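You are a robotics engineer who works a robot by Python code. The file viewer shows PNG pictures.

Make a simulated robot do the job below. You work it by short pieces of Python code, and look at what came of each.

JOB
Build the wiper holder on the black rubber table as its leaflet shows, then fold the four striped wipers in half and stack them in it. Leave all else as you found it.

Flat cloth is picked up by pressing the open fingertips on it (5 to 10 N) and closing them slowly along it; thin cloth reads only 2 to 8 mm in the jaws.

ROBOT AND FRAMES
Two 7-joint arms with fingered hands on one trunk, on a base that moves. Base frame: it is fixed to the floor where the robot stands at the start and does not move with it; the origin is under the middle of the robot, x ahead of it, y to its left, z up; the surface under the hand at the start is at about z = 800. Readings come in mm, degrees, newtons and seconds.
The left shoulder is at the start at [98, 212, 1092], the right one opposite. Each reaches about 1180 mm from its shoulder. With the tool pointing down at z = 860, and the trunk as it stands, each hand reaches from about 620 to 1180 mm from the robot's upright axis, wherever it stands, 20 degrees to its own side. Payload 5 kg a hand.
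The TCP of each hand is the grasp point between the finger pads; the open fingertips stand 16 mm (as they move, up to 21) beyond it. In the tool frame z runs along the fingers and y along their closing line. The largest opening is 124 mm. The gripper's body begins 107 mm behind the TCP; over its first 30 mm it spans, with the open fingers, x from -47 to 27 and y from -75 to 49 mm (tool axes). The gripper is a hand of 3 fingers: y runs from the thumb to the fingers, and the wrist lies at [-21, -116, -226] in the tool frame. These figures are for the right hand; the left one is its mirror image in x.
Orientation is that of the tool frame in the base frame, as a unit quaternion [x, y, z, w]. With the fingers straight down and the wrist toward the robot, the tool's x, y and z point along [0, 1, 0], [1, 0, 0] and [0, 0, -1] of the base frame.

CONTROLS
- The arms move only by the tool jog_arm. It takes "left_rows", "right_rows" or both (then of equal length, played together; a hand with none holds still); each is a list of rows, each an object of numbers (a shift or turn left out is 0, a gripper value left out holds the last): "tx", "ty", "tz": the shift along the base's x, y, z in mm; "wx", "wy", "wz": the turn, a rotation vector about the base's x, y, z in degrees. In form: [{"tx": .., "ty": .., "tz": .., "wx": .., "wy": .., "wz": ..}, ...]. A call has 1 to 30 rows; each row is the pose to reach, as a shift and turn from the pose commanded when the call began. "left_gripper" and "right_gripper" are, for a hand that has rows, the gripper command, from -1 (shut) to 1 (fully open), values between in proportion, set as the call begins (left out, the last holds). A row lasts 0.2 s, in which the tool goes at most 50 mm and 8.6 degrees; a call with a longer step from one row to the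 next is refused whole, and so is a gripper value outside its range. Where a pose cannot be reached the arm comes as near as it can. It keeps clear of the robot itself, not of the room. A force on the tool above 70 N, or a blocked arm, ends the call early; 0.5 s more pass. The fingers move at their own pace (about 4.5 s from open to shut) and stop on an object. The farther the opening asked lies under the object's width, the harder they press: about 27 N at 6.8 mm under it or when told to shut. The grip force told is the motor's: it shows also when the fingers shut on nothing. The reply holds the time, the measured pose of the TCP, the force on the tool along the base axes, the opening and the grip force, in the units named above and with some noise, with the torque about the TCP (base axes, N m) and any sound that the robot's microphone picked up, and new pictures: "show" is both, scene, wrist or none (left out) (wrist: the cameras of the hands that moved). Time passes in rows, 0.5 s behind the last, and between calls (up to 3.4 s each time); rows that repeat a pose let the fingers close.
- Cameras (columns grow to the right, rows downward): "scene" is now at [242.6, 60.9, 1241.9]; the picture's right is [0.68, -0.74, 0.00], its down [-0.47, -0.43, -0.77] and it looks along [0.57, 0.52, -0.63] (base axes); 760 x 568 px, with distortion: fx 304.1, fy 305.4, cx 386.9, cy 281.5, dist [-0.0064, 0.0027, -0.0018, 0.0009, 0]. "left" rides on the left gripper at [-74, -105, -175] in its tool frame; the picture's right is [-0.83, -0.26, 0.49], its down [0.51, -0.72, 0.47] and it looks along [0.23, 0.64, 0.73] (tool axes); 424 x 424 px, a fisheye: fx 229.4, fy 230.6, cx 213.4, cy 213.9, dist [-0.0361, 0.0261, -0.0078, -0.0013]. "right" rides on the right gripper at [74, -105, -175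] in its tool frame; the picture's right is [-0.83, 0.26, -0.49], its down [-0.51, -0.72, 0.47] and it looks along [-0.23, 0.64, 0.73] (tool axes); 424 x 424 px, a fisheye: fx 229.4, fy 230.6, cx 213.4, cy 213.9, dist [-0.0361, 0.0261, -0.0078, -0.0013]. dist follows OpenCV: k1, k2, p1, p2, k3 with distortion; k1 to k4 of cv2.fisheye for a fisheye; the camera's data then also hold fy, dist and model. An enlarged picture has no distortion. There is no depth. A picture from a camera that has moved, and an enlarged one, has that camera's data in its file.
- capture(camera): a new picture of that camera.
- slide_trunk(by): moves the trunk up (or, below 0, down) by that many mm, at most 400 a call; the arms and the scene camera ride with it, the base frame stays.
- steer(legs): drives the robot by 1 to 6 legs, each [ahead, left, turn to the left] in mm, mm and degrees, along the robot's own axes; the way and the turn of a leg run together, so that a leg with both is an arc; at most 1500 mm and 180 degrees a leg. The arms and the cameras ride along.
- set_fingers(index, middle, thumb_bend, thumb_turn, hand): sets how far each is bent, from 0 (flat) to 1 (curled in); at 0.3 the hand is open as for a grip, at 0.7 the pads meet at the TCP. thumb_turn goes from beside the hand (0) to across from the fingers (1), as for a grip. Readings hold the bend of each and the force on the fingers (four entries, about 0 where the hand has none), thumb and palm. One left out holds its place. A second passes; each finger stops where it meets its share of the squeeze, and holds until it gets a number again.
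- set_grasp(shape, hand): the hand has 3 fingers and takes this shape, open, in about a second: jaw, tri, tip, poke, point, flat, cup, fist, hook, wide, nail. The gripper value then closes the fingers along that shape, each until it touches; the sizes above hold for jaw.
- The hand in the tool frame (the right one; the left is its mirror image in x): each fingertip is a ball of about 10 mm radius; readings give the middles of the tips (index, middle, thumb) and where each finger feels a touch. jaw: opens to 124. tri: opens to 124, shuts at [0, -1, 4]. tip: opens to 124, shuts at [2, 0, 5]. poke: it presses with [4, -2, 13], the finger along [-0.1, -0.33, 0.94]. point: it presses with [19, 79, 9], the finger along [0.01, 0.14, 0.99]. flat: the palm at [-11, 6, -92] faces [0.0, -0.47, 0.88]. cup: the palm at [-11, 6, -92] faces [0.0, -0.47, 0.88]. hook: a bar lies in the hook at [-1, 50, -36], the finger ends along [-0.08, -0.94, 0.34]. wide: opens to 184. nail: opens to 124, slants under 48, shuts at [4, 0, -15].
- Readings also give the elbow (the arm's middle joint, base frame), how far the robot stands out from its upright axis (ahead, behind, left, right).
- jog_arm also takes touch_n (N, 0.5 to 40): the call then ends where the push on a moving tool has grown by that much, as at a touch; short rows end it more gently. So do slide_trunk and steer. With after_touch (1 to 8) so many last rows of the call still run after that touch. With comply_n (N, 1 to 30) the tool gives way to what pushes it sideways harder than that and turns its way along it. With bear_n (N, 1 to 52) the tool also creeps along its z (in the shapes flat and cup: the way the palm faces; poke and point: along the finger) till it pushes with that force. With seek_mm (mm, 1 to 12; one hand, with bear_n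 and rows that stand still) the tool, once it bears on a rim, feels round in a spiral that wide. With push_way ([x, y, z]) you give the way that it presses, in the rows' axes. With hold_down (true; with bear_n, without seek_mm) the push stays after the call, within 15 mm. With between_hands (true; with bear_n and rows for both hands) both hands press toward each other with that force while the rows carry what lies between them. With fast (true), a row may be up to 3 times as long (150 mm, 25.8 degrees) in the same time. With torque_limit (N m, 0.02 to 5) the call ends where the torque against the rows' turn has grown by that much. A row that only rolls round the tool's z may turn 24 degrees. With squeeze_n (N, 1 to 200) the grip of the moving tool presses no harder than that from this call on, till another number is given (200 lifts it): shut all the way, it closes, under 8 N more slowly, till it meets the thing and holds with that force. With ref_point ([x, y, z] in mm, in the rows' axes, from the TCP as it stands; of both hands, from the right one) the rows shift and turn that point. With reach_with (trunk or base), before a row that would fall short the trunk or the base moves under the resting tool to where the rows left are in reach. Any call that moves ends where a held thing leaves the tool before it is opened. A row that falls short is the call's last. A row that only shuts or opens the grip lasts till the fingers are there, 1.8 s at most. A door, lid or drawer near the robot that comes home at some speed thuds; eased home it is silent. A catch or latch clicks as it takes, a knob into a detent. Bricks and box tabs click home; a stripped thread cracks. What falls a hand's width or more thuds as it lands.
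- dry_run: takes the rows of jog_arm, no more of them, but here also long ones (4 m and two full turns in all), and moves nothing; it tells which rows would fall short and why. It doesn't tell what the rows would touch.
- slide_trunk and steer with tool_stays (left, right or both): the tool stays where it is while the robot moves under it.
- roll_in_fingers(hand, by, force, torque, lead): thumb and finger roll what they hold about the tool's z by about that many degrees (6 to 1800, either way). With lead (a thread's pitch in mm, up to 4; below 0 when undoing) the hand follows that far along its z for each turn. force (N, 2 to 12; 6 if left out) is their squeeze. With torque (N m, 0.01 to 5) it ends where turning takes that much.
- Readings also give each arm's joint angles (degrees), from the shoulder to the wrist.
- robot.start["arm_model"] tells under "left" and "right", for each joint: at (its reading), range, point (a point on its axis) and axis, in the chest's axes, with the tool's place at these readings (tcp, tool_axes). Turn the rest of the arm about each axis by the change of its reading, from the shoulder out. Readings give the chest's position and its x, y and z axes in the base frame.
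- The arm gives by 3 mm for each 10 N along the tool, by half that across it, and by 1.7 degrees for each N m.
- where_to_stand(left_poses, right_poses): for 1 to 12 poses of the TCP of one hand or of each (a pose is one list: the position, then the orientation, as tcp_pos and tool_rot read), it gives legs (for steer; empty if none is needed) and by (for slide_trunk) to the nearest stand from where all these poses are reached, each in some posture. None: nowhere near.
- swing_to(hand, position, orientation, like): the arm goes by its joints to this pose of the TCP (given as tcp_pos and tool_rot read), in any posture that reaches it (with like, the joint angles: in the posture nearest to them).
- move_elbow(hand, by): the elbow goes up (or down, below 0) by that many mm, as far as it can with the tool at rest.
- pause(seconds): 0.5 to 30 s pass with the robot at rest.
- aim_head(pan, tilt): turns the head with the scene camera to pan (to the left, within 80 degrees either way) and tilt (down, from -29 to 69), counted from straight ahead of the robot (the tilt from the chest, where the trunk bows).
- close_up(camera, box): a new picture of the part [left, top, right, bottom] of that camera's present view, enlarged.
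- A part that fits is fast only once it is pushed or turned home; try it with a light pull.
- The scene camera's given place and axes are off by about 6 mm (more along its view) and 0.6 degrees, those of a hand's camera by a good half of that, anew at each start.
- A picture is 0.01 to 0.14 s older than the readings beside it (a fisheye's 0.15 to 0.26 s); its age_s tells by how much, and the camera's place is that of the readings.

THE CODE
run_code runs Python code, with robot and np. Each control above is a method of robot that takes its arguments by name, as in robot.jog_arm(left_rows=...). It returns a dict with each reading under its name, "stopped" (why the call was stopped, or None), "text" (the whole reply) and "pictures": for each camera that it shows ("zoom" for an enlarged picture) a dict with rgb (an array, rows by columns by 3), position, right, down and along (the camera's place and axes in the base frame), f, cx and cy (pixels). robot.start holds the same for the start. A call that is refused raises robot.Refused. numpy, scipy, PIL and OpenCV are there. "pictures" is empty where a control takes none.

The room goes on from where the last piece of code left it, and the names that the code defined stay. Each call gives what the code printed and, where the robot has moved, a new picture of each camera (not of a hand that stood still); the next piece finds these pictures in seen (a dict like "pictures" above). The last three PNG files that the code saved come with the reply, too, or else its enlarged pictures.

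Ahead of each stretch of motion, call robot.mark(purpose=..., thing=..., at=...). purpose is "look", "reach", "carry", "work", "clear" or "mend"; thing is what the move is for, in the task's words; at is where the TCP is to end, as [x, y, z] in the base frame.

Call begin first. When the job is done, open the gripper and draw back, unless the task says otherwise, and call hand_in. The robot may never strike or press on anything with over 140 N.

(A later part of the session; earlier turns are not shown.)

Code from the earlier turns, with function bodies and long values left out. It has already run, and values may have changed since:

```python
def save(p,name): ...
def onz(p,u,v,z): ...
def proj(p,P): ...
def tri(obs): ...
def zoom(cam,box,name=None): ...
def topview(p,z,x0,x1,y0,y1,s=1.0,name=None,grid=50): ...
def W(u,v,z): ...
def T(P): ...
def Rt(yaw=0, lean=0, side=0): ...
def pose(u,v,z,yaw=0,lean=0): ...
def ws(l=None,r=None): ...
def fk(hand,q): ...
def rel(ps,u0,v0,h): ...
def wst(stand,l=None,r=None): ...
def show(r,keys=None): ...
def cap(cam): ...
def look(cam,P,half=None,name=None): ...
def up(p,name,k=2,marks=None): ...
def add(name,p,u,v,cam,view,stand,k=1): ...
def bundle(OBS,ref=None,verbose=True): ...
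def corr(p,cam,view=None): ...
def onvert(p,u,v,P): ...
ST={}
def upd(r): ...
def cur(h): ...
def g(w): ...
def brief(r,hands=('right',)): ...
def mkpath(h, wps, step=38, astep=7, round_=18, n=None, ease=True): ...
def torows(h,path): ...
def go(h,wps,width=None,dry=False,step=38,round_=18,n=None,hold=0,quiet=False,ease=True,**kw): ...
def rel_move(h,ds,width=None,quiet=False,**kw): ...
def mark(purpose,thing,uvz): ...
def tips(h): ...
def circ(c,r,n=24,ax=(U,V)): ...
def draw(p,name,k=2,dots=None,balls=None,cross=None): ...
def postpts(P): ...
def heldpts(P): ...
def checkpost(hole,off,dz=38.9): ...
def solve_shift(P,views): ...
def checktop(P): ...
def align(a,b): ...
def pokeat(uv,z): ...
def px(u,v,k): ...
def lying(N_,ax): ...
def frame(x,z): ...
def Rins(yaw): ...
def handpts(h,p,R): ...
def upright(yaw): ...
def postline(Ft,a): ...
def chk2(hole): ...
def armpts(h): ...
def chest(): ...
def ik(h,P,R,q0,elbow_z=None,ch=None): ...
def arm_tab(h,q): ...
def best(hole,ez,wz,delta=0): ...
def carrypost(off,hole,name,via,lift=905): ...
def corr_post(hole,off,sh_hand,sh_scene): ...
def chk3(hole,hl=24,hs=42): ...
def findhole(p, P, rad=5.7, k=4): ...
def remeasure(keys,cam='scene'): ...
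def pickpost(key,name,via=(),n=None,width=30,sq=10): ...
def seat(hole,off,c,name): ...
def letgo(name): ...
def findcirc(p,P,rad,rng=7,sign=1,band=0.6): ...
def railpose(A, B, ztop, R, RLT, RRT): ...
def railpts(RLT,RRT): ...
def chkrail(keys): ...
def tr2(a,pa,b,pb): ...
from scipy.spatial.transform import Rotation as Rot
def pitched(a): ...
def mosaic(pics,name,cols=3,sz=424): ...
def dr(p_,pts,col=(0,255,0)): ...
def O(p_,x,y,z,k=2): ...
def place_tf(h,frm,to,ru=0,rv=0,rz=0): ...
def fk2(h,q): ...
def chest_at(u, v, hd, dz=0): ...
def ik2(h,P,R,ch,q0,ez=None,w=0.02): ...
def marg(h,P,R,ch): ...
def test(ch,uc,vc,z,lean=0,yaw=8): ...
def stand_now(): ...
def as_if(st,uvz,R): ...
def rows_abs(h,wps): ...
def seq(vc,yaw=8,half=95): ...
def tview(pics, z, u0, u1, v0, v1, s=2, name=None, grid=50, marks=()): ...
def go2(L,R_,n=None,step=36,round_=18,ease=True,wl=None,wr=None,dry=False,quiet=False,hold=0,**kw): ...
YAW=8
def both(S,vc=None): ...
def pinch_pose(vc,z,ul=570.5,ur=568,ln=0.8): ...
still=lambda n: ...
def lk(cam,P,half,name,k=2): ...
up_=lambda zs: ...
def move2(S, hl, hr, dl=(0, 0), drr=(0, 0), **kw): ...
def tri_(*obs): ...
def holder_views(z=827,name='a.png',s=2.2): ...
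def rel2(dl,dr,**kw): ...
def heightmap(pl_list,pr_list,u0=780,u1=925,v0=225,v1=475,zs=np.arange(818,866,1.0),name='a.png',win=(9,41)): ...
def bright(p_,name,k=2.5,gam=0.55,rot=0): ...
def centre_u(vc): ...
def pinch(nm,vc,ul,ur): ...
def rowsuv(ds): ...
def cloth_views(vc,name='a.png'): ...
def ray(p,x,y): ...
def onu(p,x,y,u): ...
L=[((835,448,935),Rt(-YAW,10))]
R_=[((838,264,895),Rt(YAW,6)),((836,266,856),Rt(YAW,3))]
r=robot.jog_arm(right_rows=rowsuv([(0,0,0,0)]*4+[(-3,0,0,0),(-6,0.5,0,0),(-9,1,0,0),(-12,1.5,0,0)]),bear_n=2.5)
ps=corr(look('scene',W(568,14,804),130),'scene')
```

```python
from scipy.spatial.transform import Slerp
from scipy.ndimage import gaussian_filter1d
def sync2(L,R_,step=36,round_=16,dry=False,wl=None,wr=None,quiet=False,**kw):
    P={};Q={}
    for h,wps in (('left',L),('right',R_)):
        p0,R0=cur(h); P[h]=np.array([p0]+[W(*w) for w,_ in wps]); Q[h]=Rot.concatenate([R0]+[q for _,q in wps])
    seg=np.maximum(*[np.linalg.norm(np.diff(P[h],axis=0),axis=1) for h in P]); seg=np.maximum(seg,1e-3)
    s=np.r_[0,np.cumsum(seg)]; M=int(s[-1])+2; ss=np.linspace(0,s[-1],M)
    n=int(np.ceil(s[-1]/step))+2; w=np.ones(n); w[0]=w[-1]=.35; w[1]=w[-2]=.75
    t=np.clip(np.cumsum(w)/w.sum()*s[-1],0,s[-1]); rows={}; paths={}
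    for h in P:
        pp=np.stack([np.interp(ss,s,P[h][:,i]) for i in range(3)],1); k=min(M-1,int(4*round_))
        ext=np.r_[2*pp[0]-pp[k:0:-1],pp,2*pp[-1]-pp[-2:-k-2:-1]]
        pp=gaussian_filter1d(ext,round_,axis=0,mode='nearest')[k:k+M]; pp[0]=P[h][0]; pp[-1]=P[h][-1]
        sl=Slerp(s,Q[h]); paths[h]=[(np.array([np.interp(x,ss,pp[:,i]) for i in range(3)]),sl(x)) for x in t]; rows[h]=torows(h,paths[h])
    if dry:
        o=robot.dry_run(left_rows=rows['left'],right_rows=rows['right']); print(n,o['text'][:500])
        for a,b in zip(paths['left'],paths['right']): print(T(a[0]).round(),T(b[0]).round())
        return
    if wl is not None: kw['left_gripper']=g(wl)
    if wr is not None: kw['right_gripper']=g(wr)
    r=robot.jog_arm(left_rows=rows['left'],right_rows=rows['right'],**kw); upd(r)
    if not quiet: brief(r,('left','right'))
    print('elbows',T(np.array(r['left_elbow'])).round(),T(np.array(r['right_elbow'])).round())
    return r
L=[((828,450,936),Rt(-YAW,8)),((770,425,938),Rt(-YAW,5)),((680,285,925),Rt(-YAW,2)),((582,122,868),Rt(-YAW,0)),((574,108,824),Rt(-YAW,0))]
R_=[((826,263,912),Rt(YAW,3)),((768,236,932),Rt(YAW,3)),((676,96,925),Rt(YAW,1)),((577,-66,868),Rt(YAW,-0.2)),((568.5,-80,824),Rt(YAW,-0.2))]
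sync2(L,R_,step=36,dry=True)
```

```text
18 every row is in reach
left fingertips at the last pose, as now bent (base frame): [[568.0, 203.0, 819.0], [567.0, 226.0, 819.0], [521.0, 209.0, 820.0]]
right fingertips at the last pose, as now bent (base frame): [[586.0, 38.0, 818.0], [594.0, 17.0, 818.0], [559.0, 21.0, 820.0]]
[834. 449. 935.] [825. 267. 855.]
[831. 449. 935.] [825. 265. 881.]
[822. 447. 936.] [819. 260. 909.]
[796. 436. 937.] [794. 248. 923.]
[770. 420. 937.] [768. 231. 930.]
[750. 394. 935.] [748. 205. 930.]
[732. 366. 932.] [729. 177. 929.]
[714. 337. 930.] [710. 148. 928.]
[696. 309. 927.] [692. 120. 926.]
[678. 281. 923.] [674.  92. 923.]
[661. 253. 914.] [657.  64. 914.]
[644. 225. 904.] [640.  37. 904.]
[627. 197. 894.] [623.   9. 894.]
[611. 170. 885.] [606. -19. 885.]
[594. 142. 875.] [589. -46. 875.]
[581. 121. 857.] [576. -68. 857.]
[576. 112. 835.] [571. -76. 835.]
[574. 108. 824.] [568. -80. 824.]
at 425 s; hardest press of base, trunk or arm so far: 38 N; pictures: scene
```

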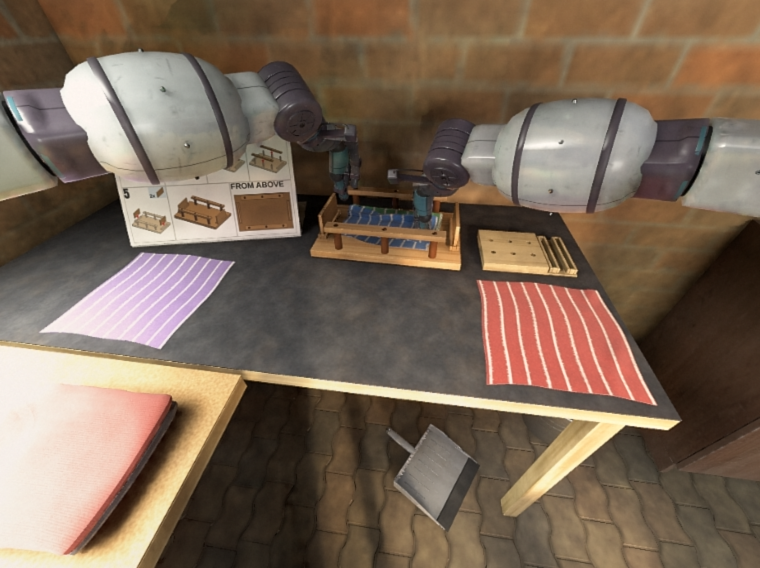

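```python
mark('reach','red wiper',(574,108,817))
L=[((828,450,938),Rt(-YAW,8)),((760,432,942),Rt(-YAW,5)),((675,290,930),Rt(-YAW,2)),((582,122,868),Rt(-YAW,0)),((574,108,824),Rt(-YAW,0))]
R_=[((826,263,916),Rt(YAW,3)),((758,243,940),Rt(YAW,3)),((671,101,930),Rt(YAW,1)),((577,-66,868),Rt(YAW,-0.2)),((568.5,-80,824),Rt(YAW,-0.2))]
r=sync2(L,R_,step=36,wl=50,wr=50,quiet=True)
print(r['stopped'],r['left_torque'],r['right_torque'],r['left_wrist_force'],r['right_wrist_force'])
r=robot.jog_arm(left_rows=still(6),right_rows=still(6),bear_n=8); upd(r); brief(r,('left','right'))
cloth_views(14)
pz=lk('scene',(830,347,850),70,'b.png',1)
```

```text
elbows [ 440.  581. 1117.] [ 148. -431. 1098.]
None [-0.06, -0.1, -0.02] [-0.08, 0.09, 0.03] [-0.6, 0.3, 0.0] [0.3, 0.2, 0.4]
t 431.0 stopped: None
  left uvz [574.2 107.5 817.5] rot [ 0.   0.2 -7.7] F [0.4 1.1 7.8] Tq [-0.05, -0.14, -0.03] w 50.2 gf 0.1 tips [[-9.0, 34.9, 5.0], [14.8, 35.0, 5.3], [-0.3, -36.1, 3.2]] ff [1.2, 0.0, 0.1, 0.1, 0.0, 0.0] q [127.4, 12.2, -99.1, 111.2, 51.4, -79.3, 90.4]
  right uvz [569.4 -78.8 816.5] rot [ 0.1 -0.1  8.1] F [ 0.1 -2.1  8.6] Tq [0.12, -0.08, 0.08] w 48.8 gf 0.1 tips [[8.4, 33.9, 4.6], [-15.9, 33.6, 5.0], [0.4, -35.3, 4.5]] ff [0.0, 0.0, 0.0, 0.0, 0.0, 0.1] q [131.7, 87.3, -105.1, 129.9, 55.9, -57.3, 52.3]
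  > left joints allow a turn about the tool's z of: [240.0, -100.0]
  > right joints allow a turn about the tool's z of: [120.0, -220.0]
  > hardest press of base, trunk or arm so far: 38 N
  > stops so far: 1
at 431 s; hardest press of base, trunk or arm so far: 38 N; pictures: scene, right, left, a.png, b.png
```

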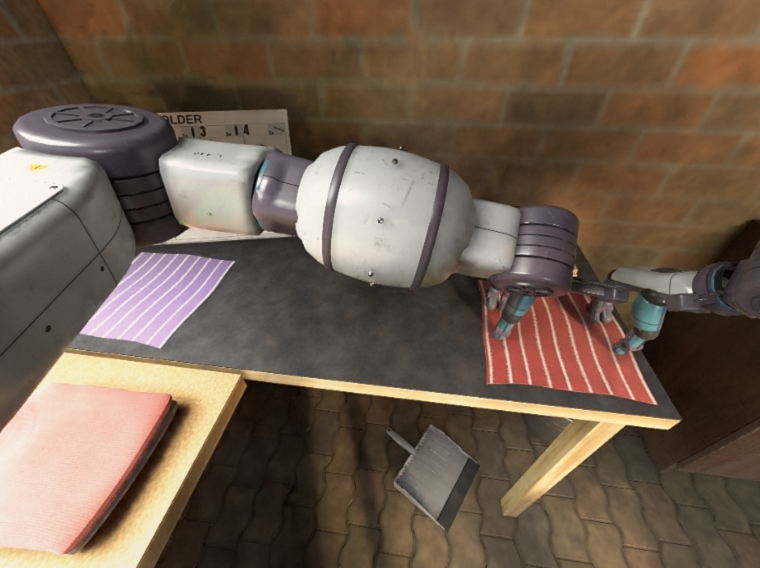

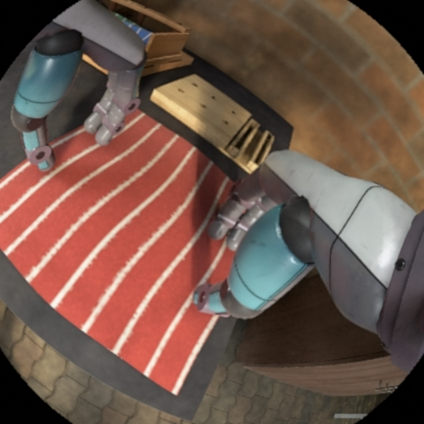

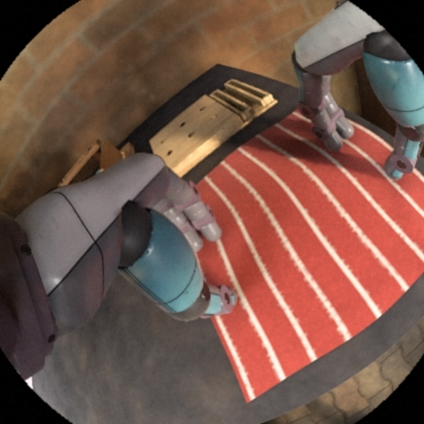

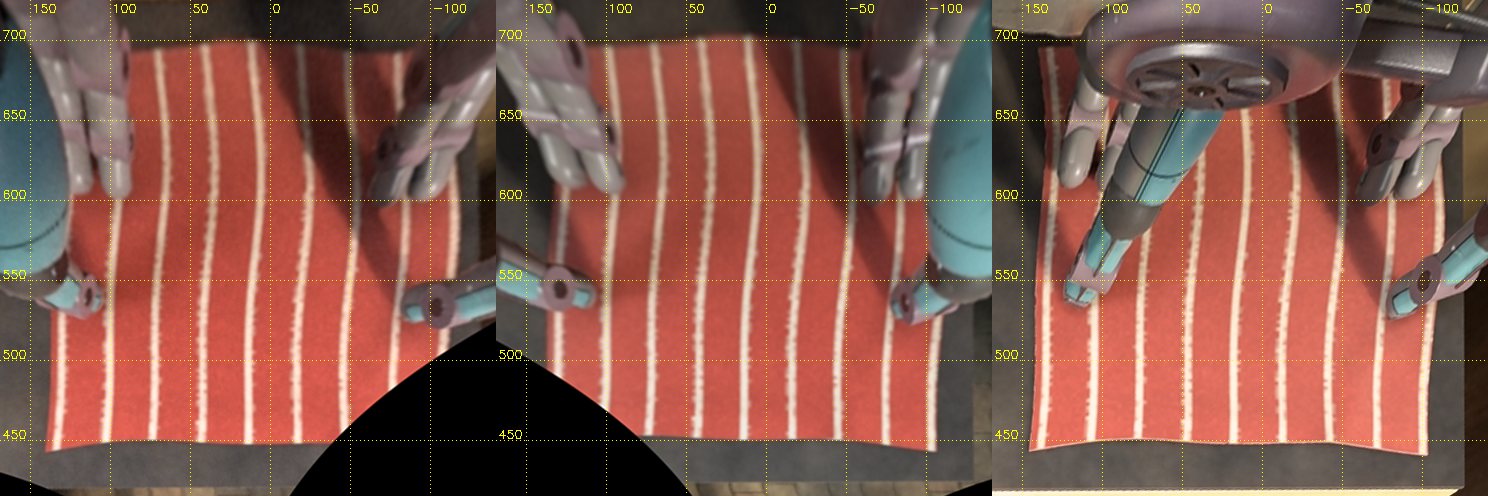

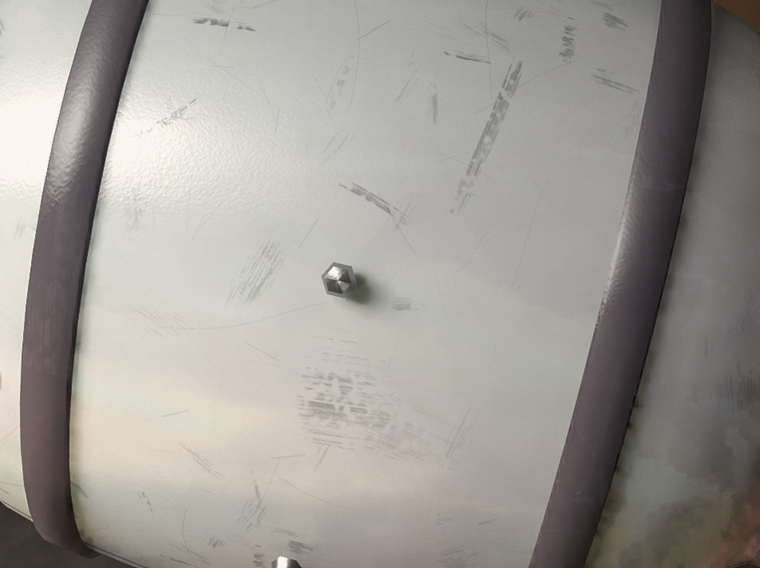

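```python
mark('work','red wiper',(574,108,817))
r=robot.jog_arm(left_rows=rowsuv([(0,0,0,-0.15)]*15),right_rows=rowsuv([(0,0,0,-0.3)]*15),left_gripper=-1,right_gripper=-1,bear_n=8,squeeze_n=20); upd(r); brief(r,('left','right'))
cloth_views(14)
p2=lk('left',(570,-70,815),60,'b.png',1)
p3=lk('right',(574,100,815),60,'c.png',1)
```

```text
t 434.7 stopped: stopped in row 15 (left hand): the held thing left the tool; the commanded pose is now the measured one
  left uvz [574.8 107.1 814.9] rot [ 0.1  0.1 -7.7] F [ 0.4 -1.6  3.7] Tq [-0.06, -0.12, 0.0] w 7.3 gf 20.2 tips [[-7.6, 12.8, 1.9], [14.9, -4.8, 2.2], [-2.3, -1.3, -2.7]] ff [0.1, 0.1, 0.0, 0.0, 0.0, 0.0] q [127.3, 12.2, -99.3, 111.2, 51.0, -79.3, 90.5]
  right uvz [568.1 -78.2 817.1] rot [0.1 0.1 8.2] F [0.  0.1 1.5] Tq [0.02, 0.1, 0.09] w 0.0 gf 20.2 tips [[8.5, 17.4, 4.1], [-15.7, 2.2, 5.9], [3.4, -4.2, 2.7]] ff [0.1, 0.1, 0.1, 0.0, 0.0, 0.0] q [131.6, 87.4, -104.7, 130.1, 56.2, -57.5, 52.1]
  > left joints allow a turn about the tool's z of: [240.0, -100.0]
  > right joints allow a turn about the tool's z of: [120.0, -220.0]
  > hardest press of base, trunk or arm so far: 38 N
  > stops so far: 1
  > stopped in row 15 (left hand): the held thing left the tool; the commanded pose is now the measured one
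at 435 s; hardest press of base, trunk or arm so far: 38 N; pictures: scene, right, left, a.png, b.png, c.png
```

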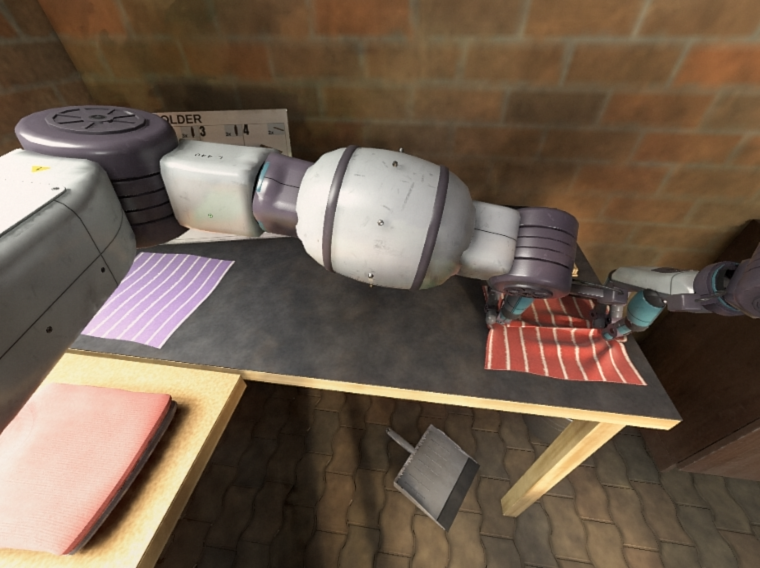

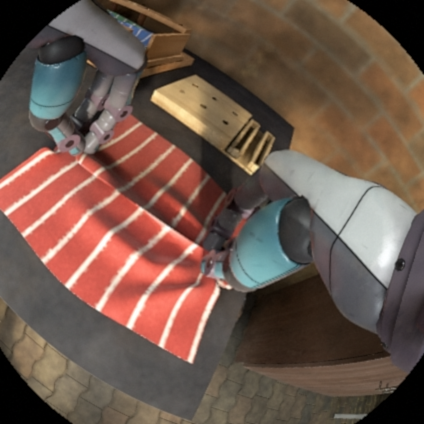

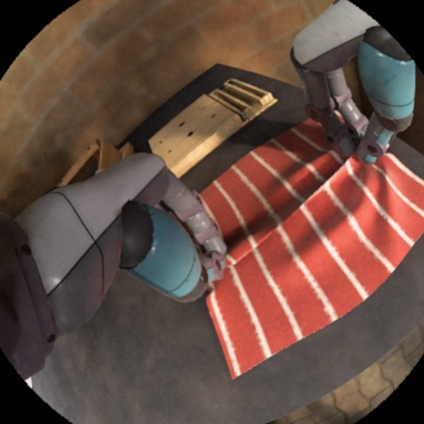

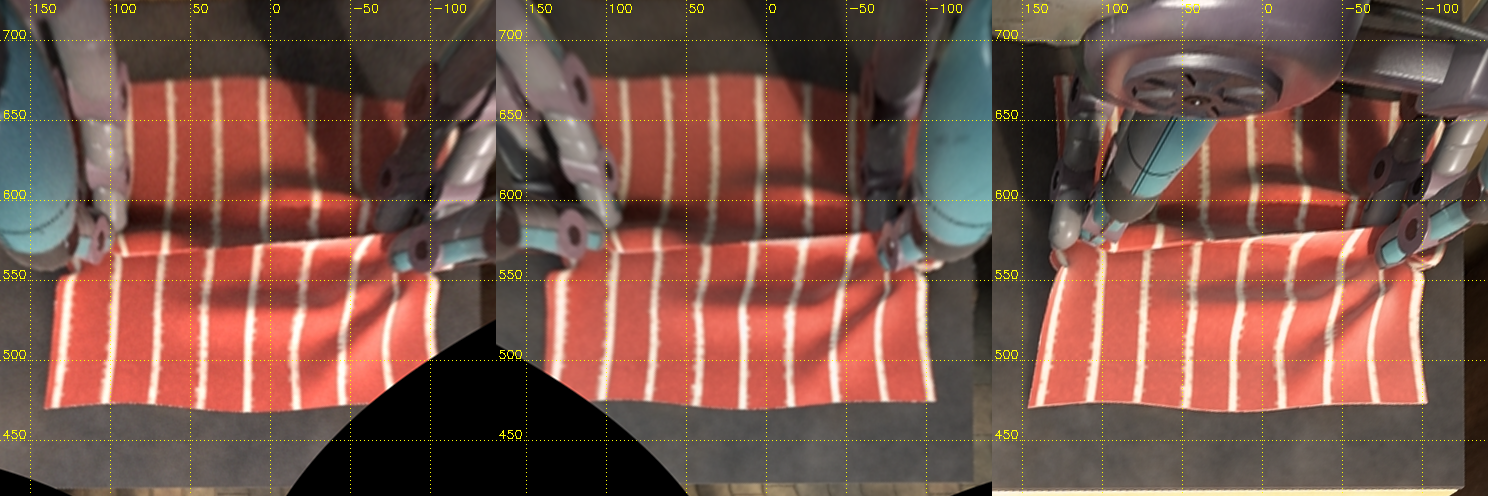

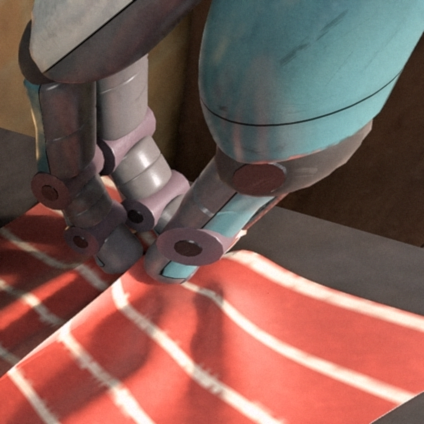

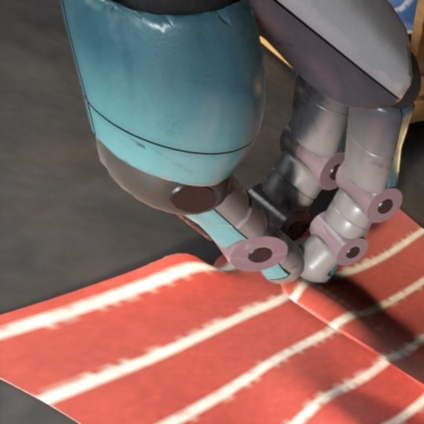

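```python
p1=lk('right',(574,105,812),28,'a.png',2)
p2=lk('left',(574,105,812),36,'b.png',2)
p3=lk('scene',(574,105,812),30,'c.png',1)
```

```text
at 435 s; hardest press of base, trunk or arm so far: 38 N; pictures: a.png, b.png, c.png
```

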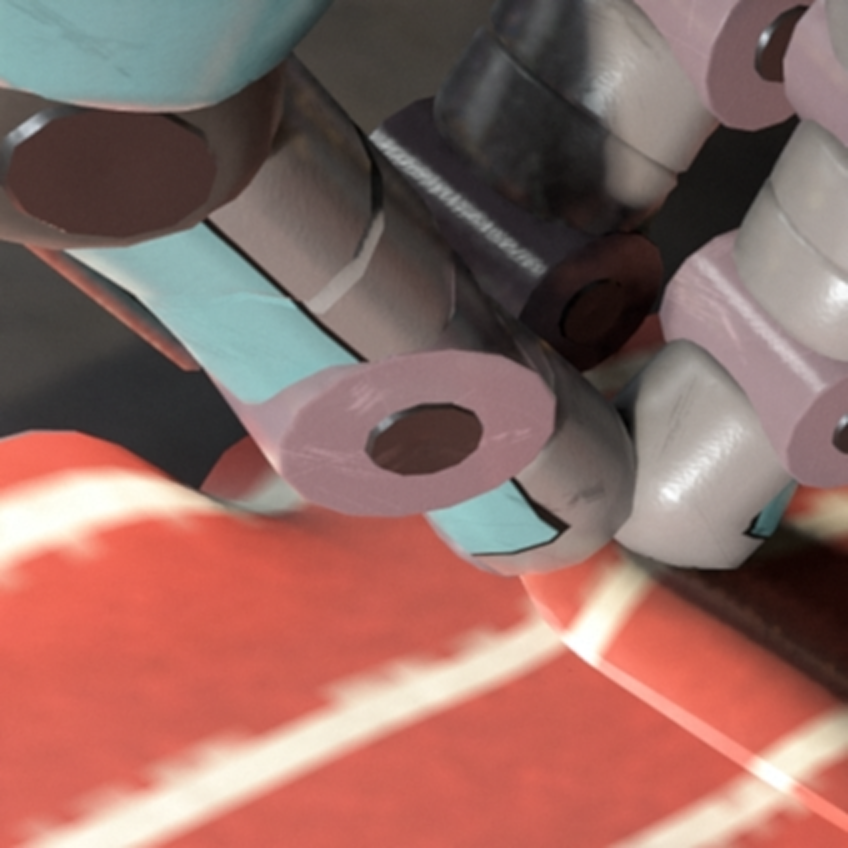

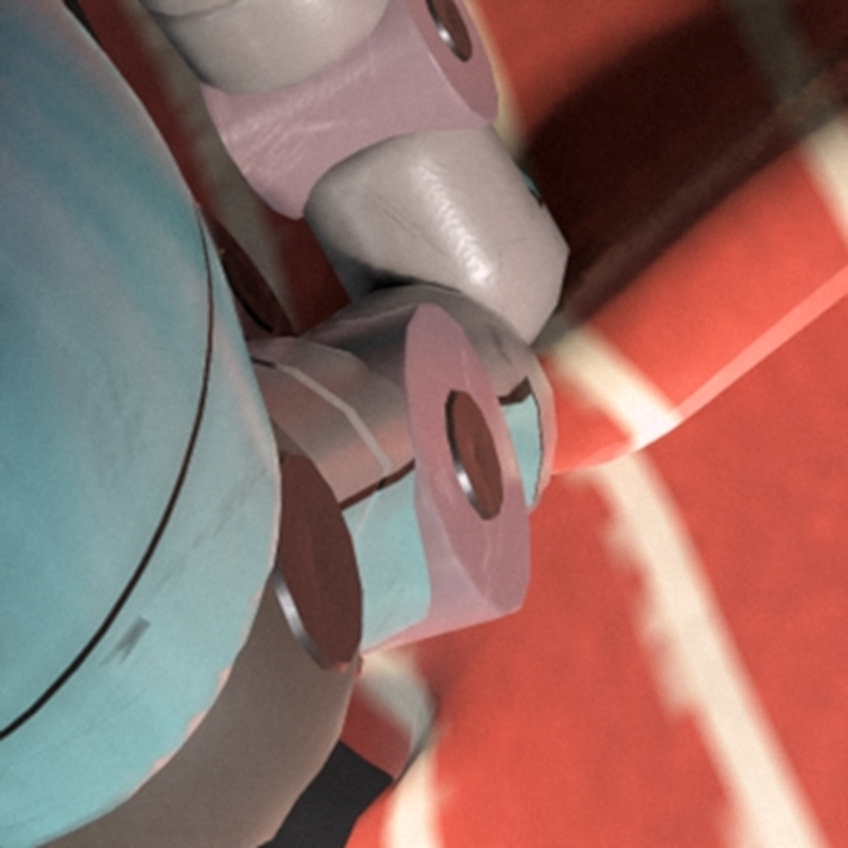

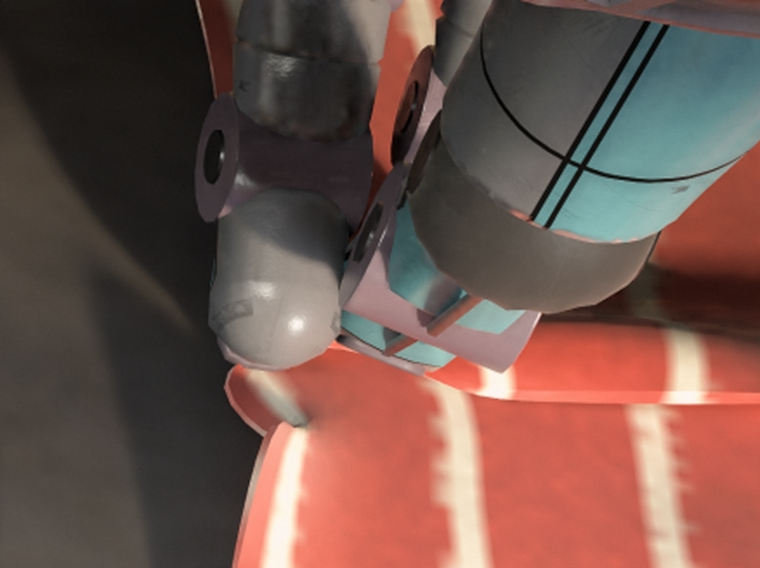

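```python
def held(h):
    t=np.array(ST[h+'_fingertips']); return np.linalg.norm(t[:2]-t[2],axis=1).round(1)
print(held('left'),held('right'))
mark('mend','red wiper',(573,106,817))
r=robot.jog_arm(left_rows=rowsuv([(0,0,8,0),(0,0,16,0),(0,0,18,0)])); upd(r)
r=robot.jog_arm(left_rows=rowsuv([(0,0,0,0),(0,0,0,0),(-1,-1,0,0),(-1.5,-2,-1,0),(-1.5,-2,-3,0)]),left_gripper=g(30)); upd(r); brief(r,('left',))
cloth_views(14)
p1=lk('right',(574,105,812),45,'b.png',2)
p3=lk('scene',(574,105,812),40,'c.png',1)
```

```text
[15.7 18.2] [22.2 20.4]
t 437.8 stopped: None
  left uvz [573.4 105.8 828.4] rot [ 0.1  0.2 -7.7] F [-0.1  0.3 -0.1] Tq [-0.06, -0.05, -0.01] w 27.7 gf 0.0 tips [[-8.7, 25.3, 5.5], [16.0, 24.5, 5.6], [-0.7, -25.5, 3.3]] ff [0.0, 0.0, 0.0, 0.1, 0.0, 0.0] q [127.8, 12.2, -98.0, 111.5, 52.2, -80.2, 89.9]
  > left joints allow a turn about the tool's z of: [240.0, -100.0]
  > hardest press of base, trunk or arm so far: 38 N
  > stops so far: 1
at 438 s; hardest press of base, trunk or arm so far: 38 N; pictures: scene, left, a.png, b.png, c.png
```

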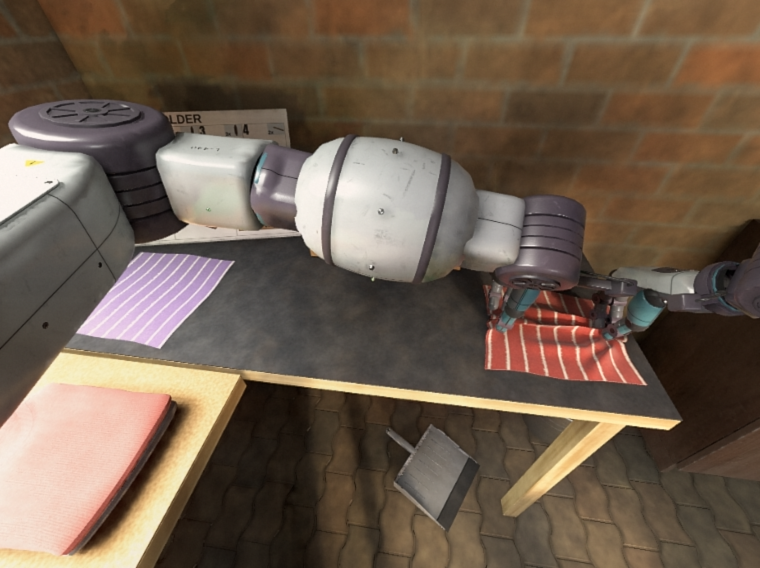

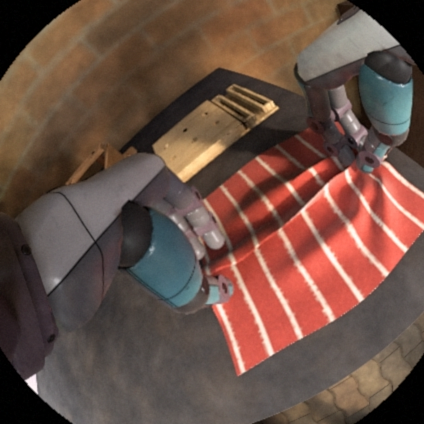

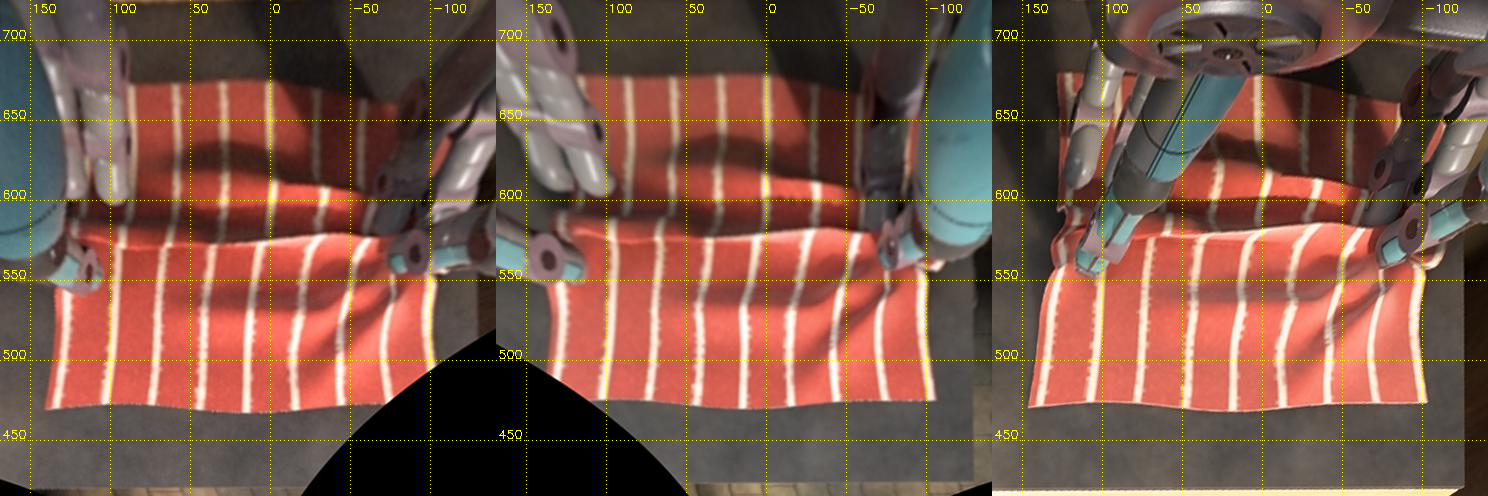

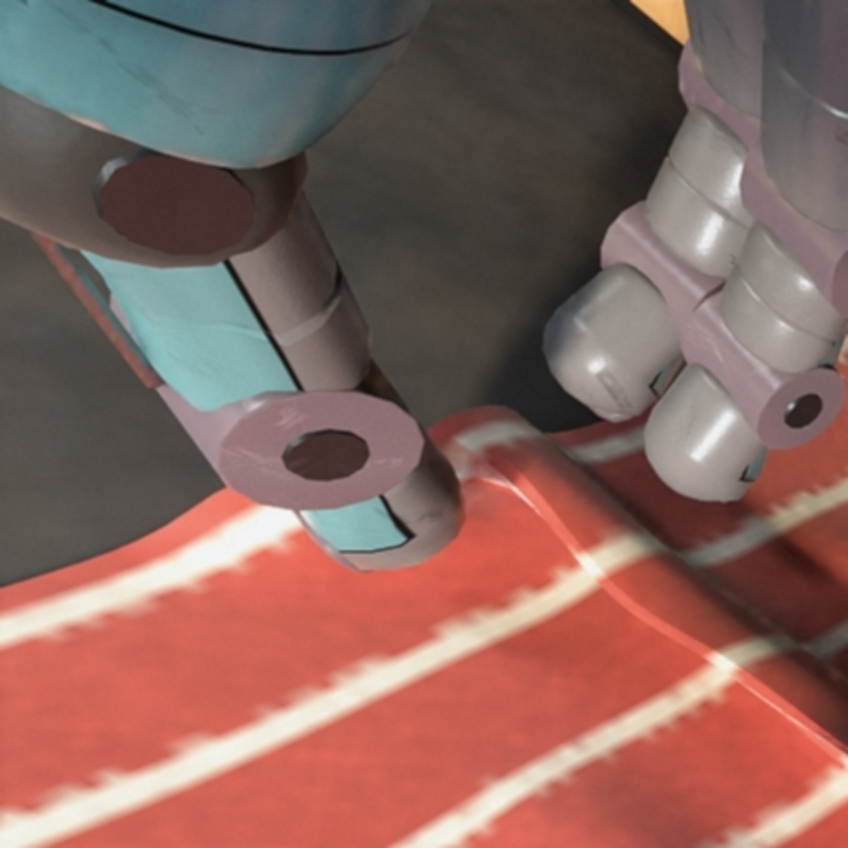

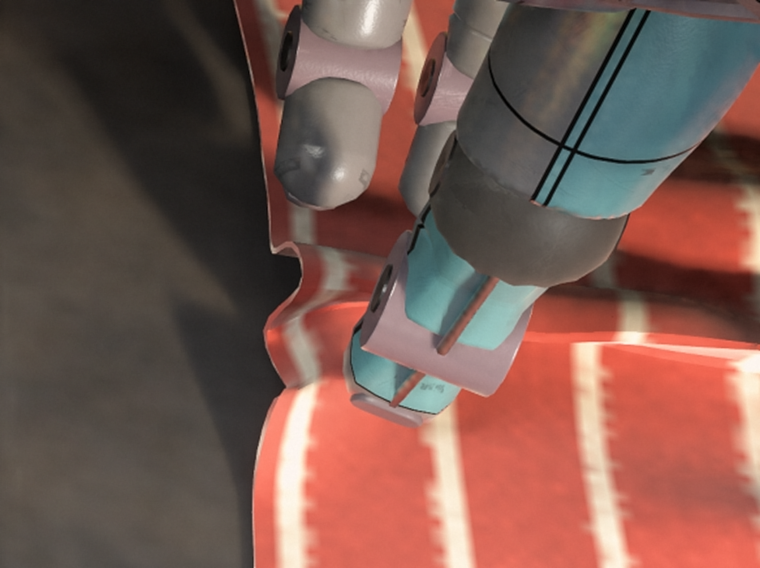

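```python
r=robot.jog_arm(left_rows=rowsuv([(2,-1,-3,0),(2.5,-1,-7,0)])); upd(r)
r=robot.jog_arm(left_rows=still(4),bear_n=7); upd(r); brief(r,('left',))
r=robot.jog_arm(left_rows=still(8),left_gripper=-1,bear_n=7,squeeze_n=15); upd(r); brief(r,('left','right'))
print(held('left'),held('right'))
cloth_views(14)
p1=lk('right',(574,105,812),45,'b.png',2)
p3=lk('scene',(574,105,812),40,'c.png',1)
```

```text
t 439.5 stopped: None
  left uvz [575.2 104.7 817.8] rot [ 0.2  0.3 -7.7] F [-0.3  0.6  7.8] Tq [-0.02, 0.14, 0.01] w 28.1 gf 0.0 tips [[-8.7, 25.3, 5.5], [16.0, 24.5, 5.6], [-0.7, -25.5, 3.3]] ff [0.0, 0.0, 0.0, 0.0, 0.1, 0.0] q [126.8, 11.9, -98.4, 110.8, 51.2, -79.9, 89.8]
  > left joints allow a turn about the tool's z of: [240.0, -100.0]
  > hardest press of base, trunk or arm so far: 38 N
  > stops so far: 1
t 443.0 stopped: None
  left uvz [576.7 103.8 817.2] rot [ 0.2 -0.  -7.7] F [-0.2  0.1  8.3] Tq [0.0, -0.03, -0.01] w 1.0 gf 15.4 tips [[-7.8, 4.7, 4.1], [14.7, 2.5, 5.1], [-0.5, -15.5, 3.3]] ff [0.1, 0.1, 0.0, 0.0, 0.0, 0.0] q [126.7, 11.9, -98.5, 110.8, 50.8, -79.9, 89.9]
  right uvz [567.6 -78.5 817.6] rot [ 0.2 -0.   8.2] F [ 0.4 -0.1  1.3] Tq [-0.03, 0.1, 0.07] w 0.0 gf 20.2 tips [[8.5, 17.4, 4.1], [-15.7, 2.2, 5.9], [3.4, -4.2, 2.7]] ff [0.0, 0.0, 0.0, 0.1, 0.0, 0.0] q [131.6, 87.4, -104.7, 130.1, 56.2, -57.5, 52.2]
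  > left joints allow a turn about the tool's z of: [240.0, -100.0]
  > hardest press of base, trunk or arm so far: 38 N
  > stops so far: 1
[21.5 23.6] [22.2 20.4]
at 443 s; hardest press of base, trunk or arm so far: 38 N; pictures: scene, left, a.png, b.png, c.png
```

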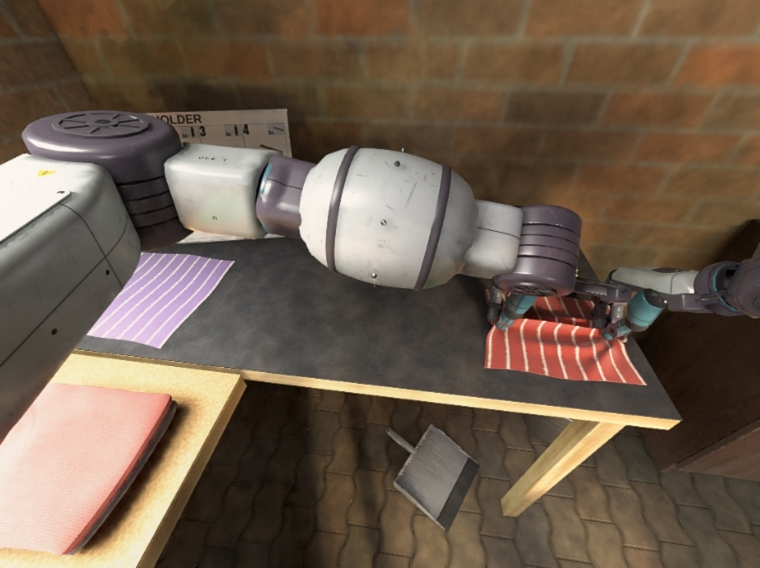

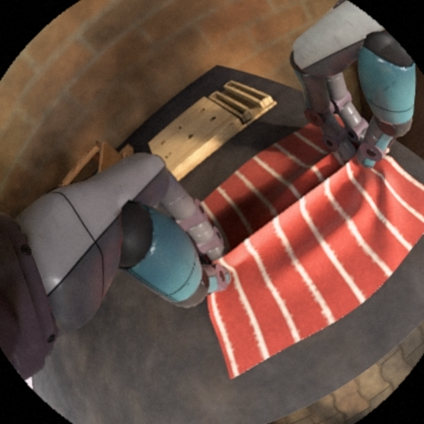

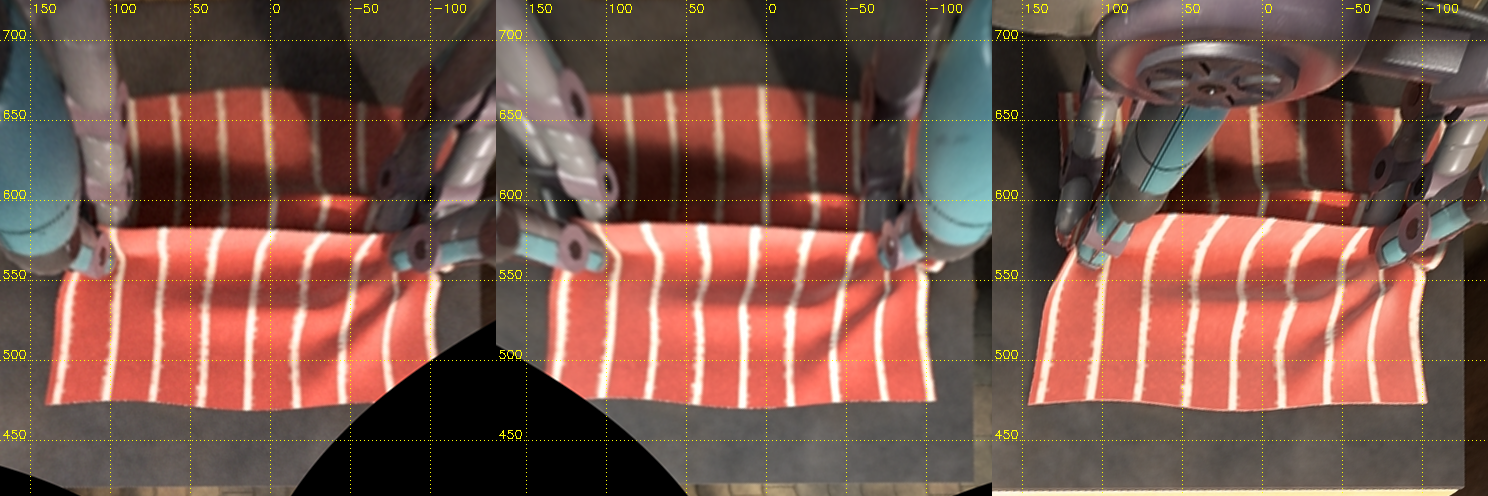

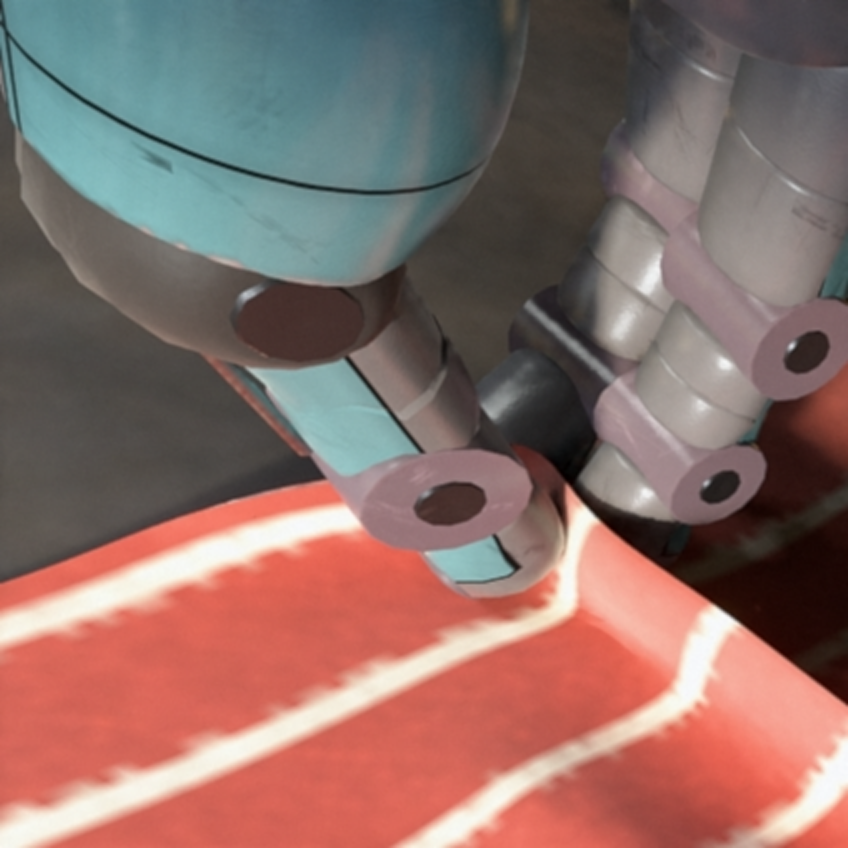

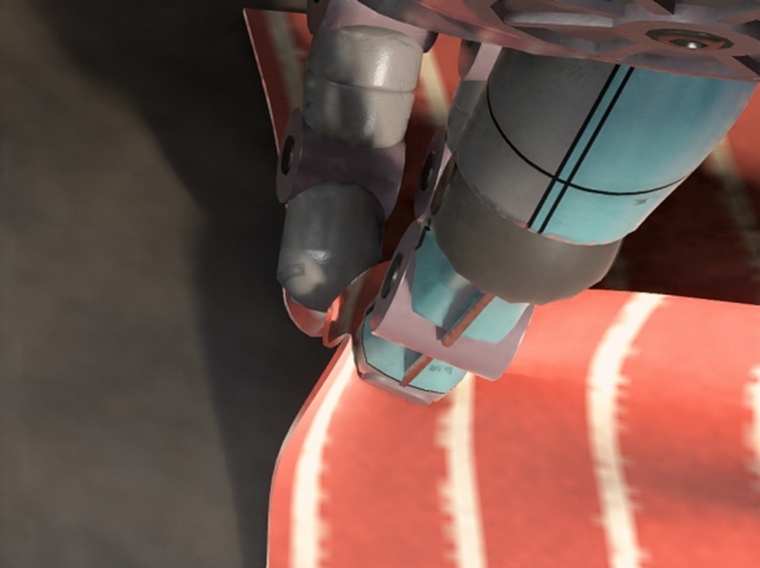

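```python
mark('carry','red wiper',(884,438,866))
r=rel2([(0,0,3),(0,0,7),(0,0,14),(0.5,0,23),(1,0,33),(1,0,42)],[(0,0,1),(0,0,5),(0,0,12),(-1,0,21),(-2,0,31),(-2,0,40)]); brief(r,('left','right'))
print(held('left'),held('right'))
cloth_views(14)
```

```text
t 444.6 stopped: None
  left uvz [576.5 105.  855.6] rot [ 0.1  0.2 -7.7] F [-0.5  0.2 -0.1] Tq [-0.02, -0.11, 0.01] w 0.7 gf 15.1 tips [[-7.8, 4.7, 4.1], [15.5, 2.2, 4.6], [-0.5, -15.5, 3.3]] ff [0.0, 0.0, 0.1, 0.0, 0.0, 0.1] q [128.8, 12.3, -96.1, 111.2, 54.2, -81.2, 88.4]
  right uvz [566.  -78.7 857.1] rot [ 0.2 -0.   8.2] F [ 0.3 -0.2 -0.2] Tq [0.01, 0.06, 0.05] w 0.0 gf 19.7 tips [[9.0, 17.2, 3.7], [-15.4, -1.9, 3.2], [1.9, -0.4, 1.0]] ff [0.0, 0.0, 0.0, 0.0, 0.1, 0.0] q [133.4, 88.0, -101.3, 130.8, 60.9, -61.0, 49.7]
  > left joints allow a turn about the tool's z of: [240.0, -100.0]
  > right joints allow a turn about the tool's z of: [120.0, -220.0]
  > hardest press of base, trunk or arm so far: 38 N
  > stops so far: 1
[21.5 23.9] [19.2 17.5]
at 445 s; hardest press of base, trunk or arm so far: 38 N; pictures: scene, right, left, a.png
```

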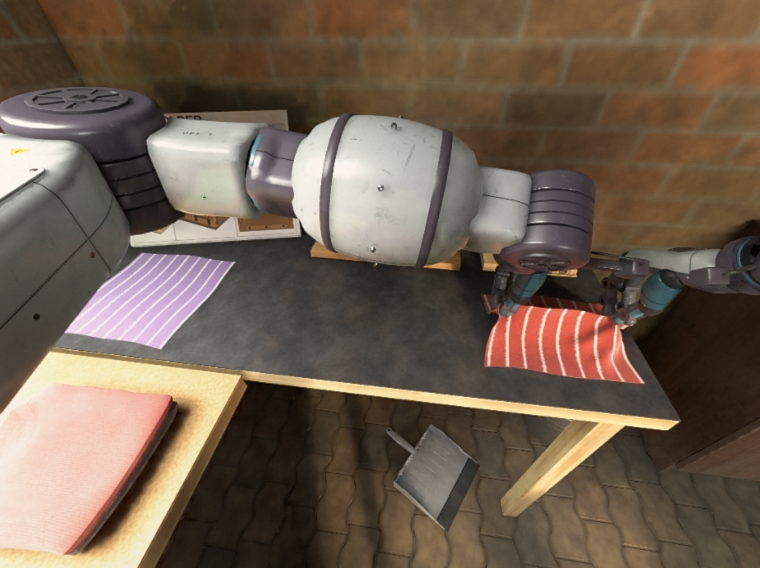

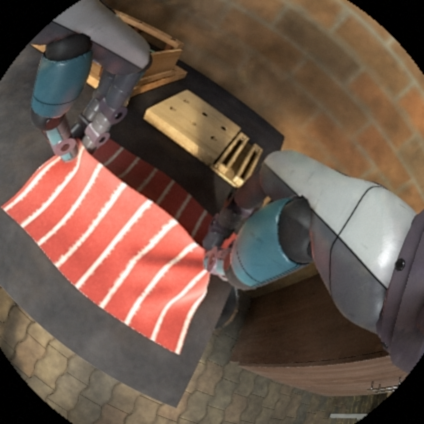

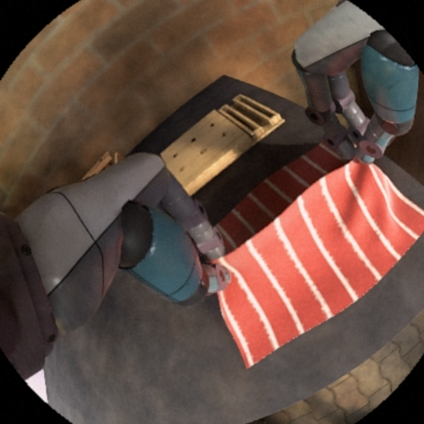

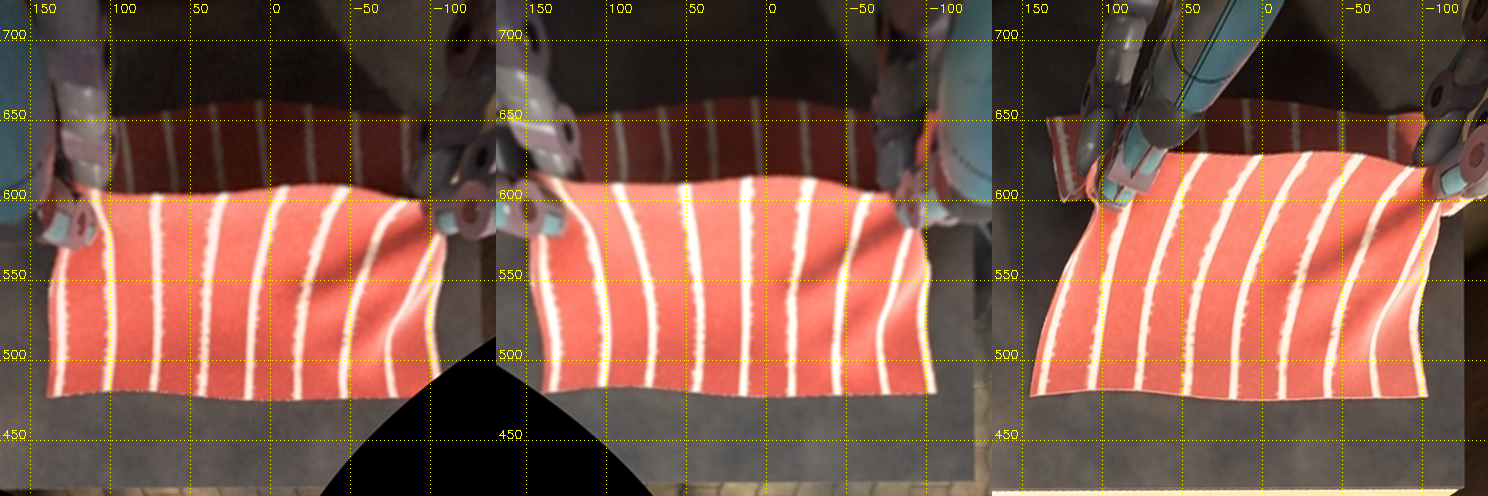

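```python
L=[((577,105,905),Rt(-YAW,0)),((580,125,950),Rt(-YAW,0)),((620,360,962),Rt(-YAW,0)),((662,438,964),Rt(-YAW,0))]
R_=[((565,-78.5,905),Rt(YAW,0)),((567,-58.5,950),Rt(YAW,0)),((607,176.5,962),Rt(YAW,0)),((649,254.5,964),Rt(YAW,0))]
r=sync2(L,R_,step=30,round_=18)
print(held('left'),held('right'))
ps=lk('scene',(655,347,900),100,'b.png',1)
holder_views(835)
```

```text
t 448.5 stopped: None
  left uvz [662.4 438.3 964. ] rot [ 0.1 -0.1 -8.1] F [-0.4  0.2 -0.2] Tq [-0.01, -0.08, 0.01] w 0.7 gf 14.9 tips [[-7.8, 4.7, 4.1], [15.5, 2.2, 4.6], [-0.5, -15.5, 3.3]] ff [0.0, 0.0, 0.1, 0.0, 0.0, 0.0] q [133.9, 47.4, -89.5, 111.3, 68.9, -70.3, 52.9]
  right uvz [649.8 254.6 964.1] rot [0.1 0.1 8.1] F [ 0.3 -0.2  0.2] Tq [-0.01, 0.07, 0.06] w 0.0 gf 19.4 tips [[9.0, 17.2, 3.7], [-15.4, -1.9, 3.2], [1.9, -0.4, 1.0]] ff [0.1, 0.0, 0.0, 0.0, 0.1, 0.0] q [139.0, 42.6, -94.8, 116.6, 65.3, -79.3, 76.4]
  > left joints allow a turn about the tool's z of: [200.0, -150.0]
  > right joints allow a turn about the tool's z of: [110.0, -230.0]
  > hardest press of base, trunk or arm so far: 38 N
  > stops so far: 1
elbows [ 279.  824. 1153.] [ 433. -214. 1186.]
[21.5 23.9] [19.2 17.5]
at 450 s; hardest press of base, trunk or arm so far: 38 N; pictures: scene, right, left, b.png, a.png
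```

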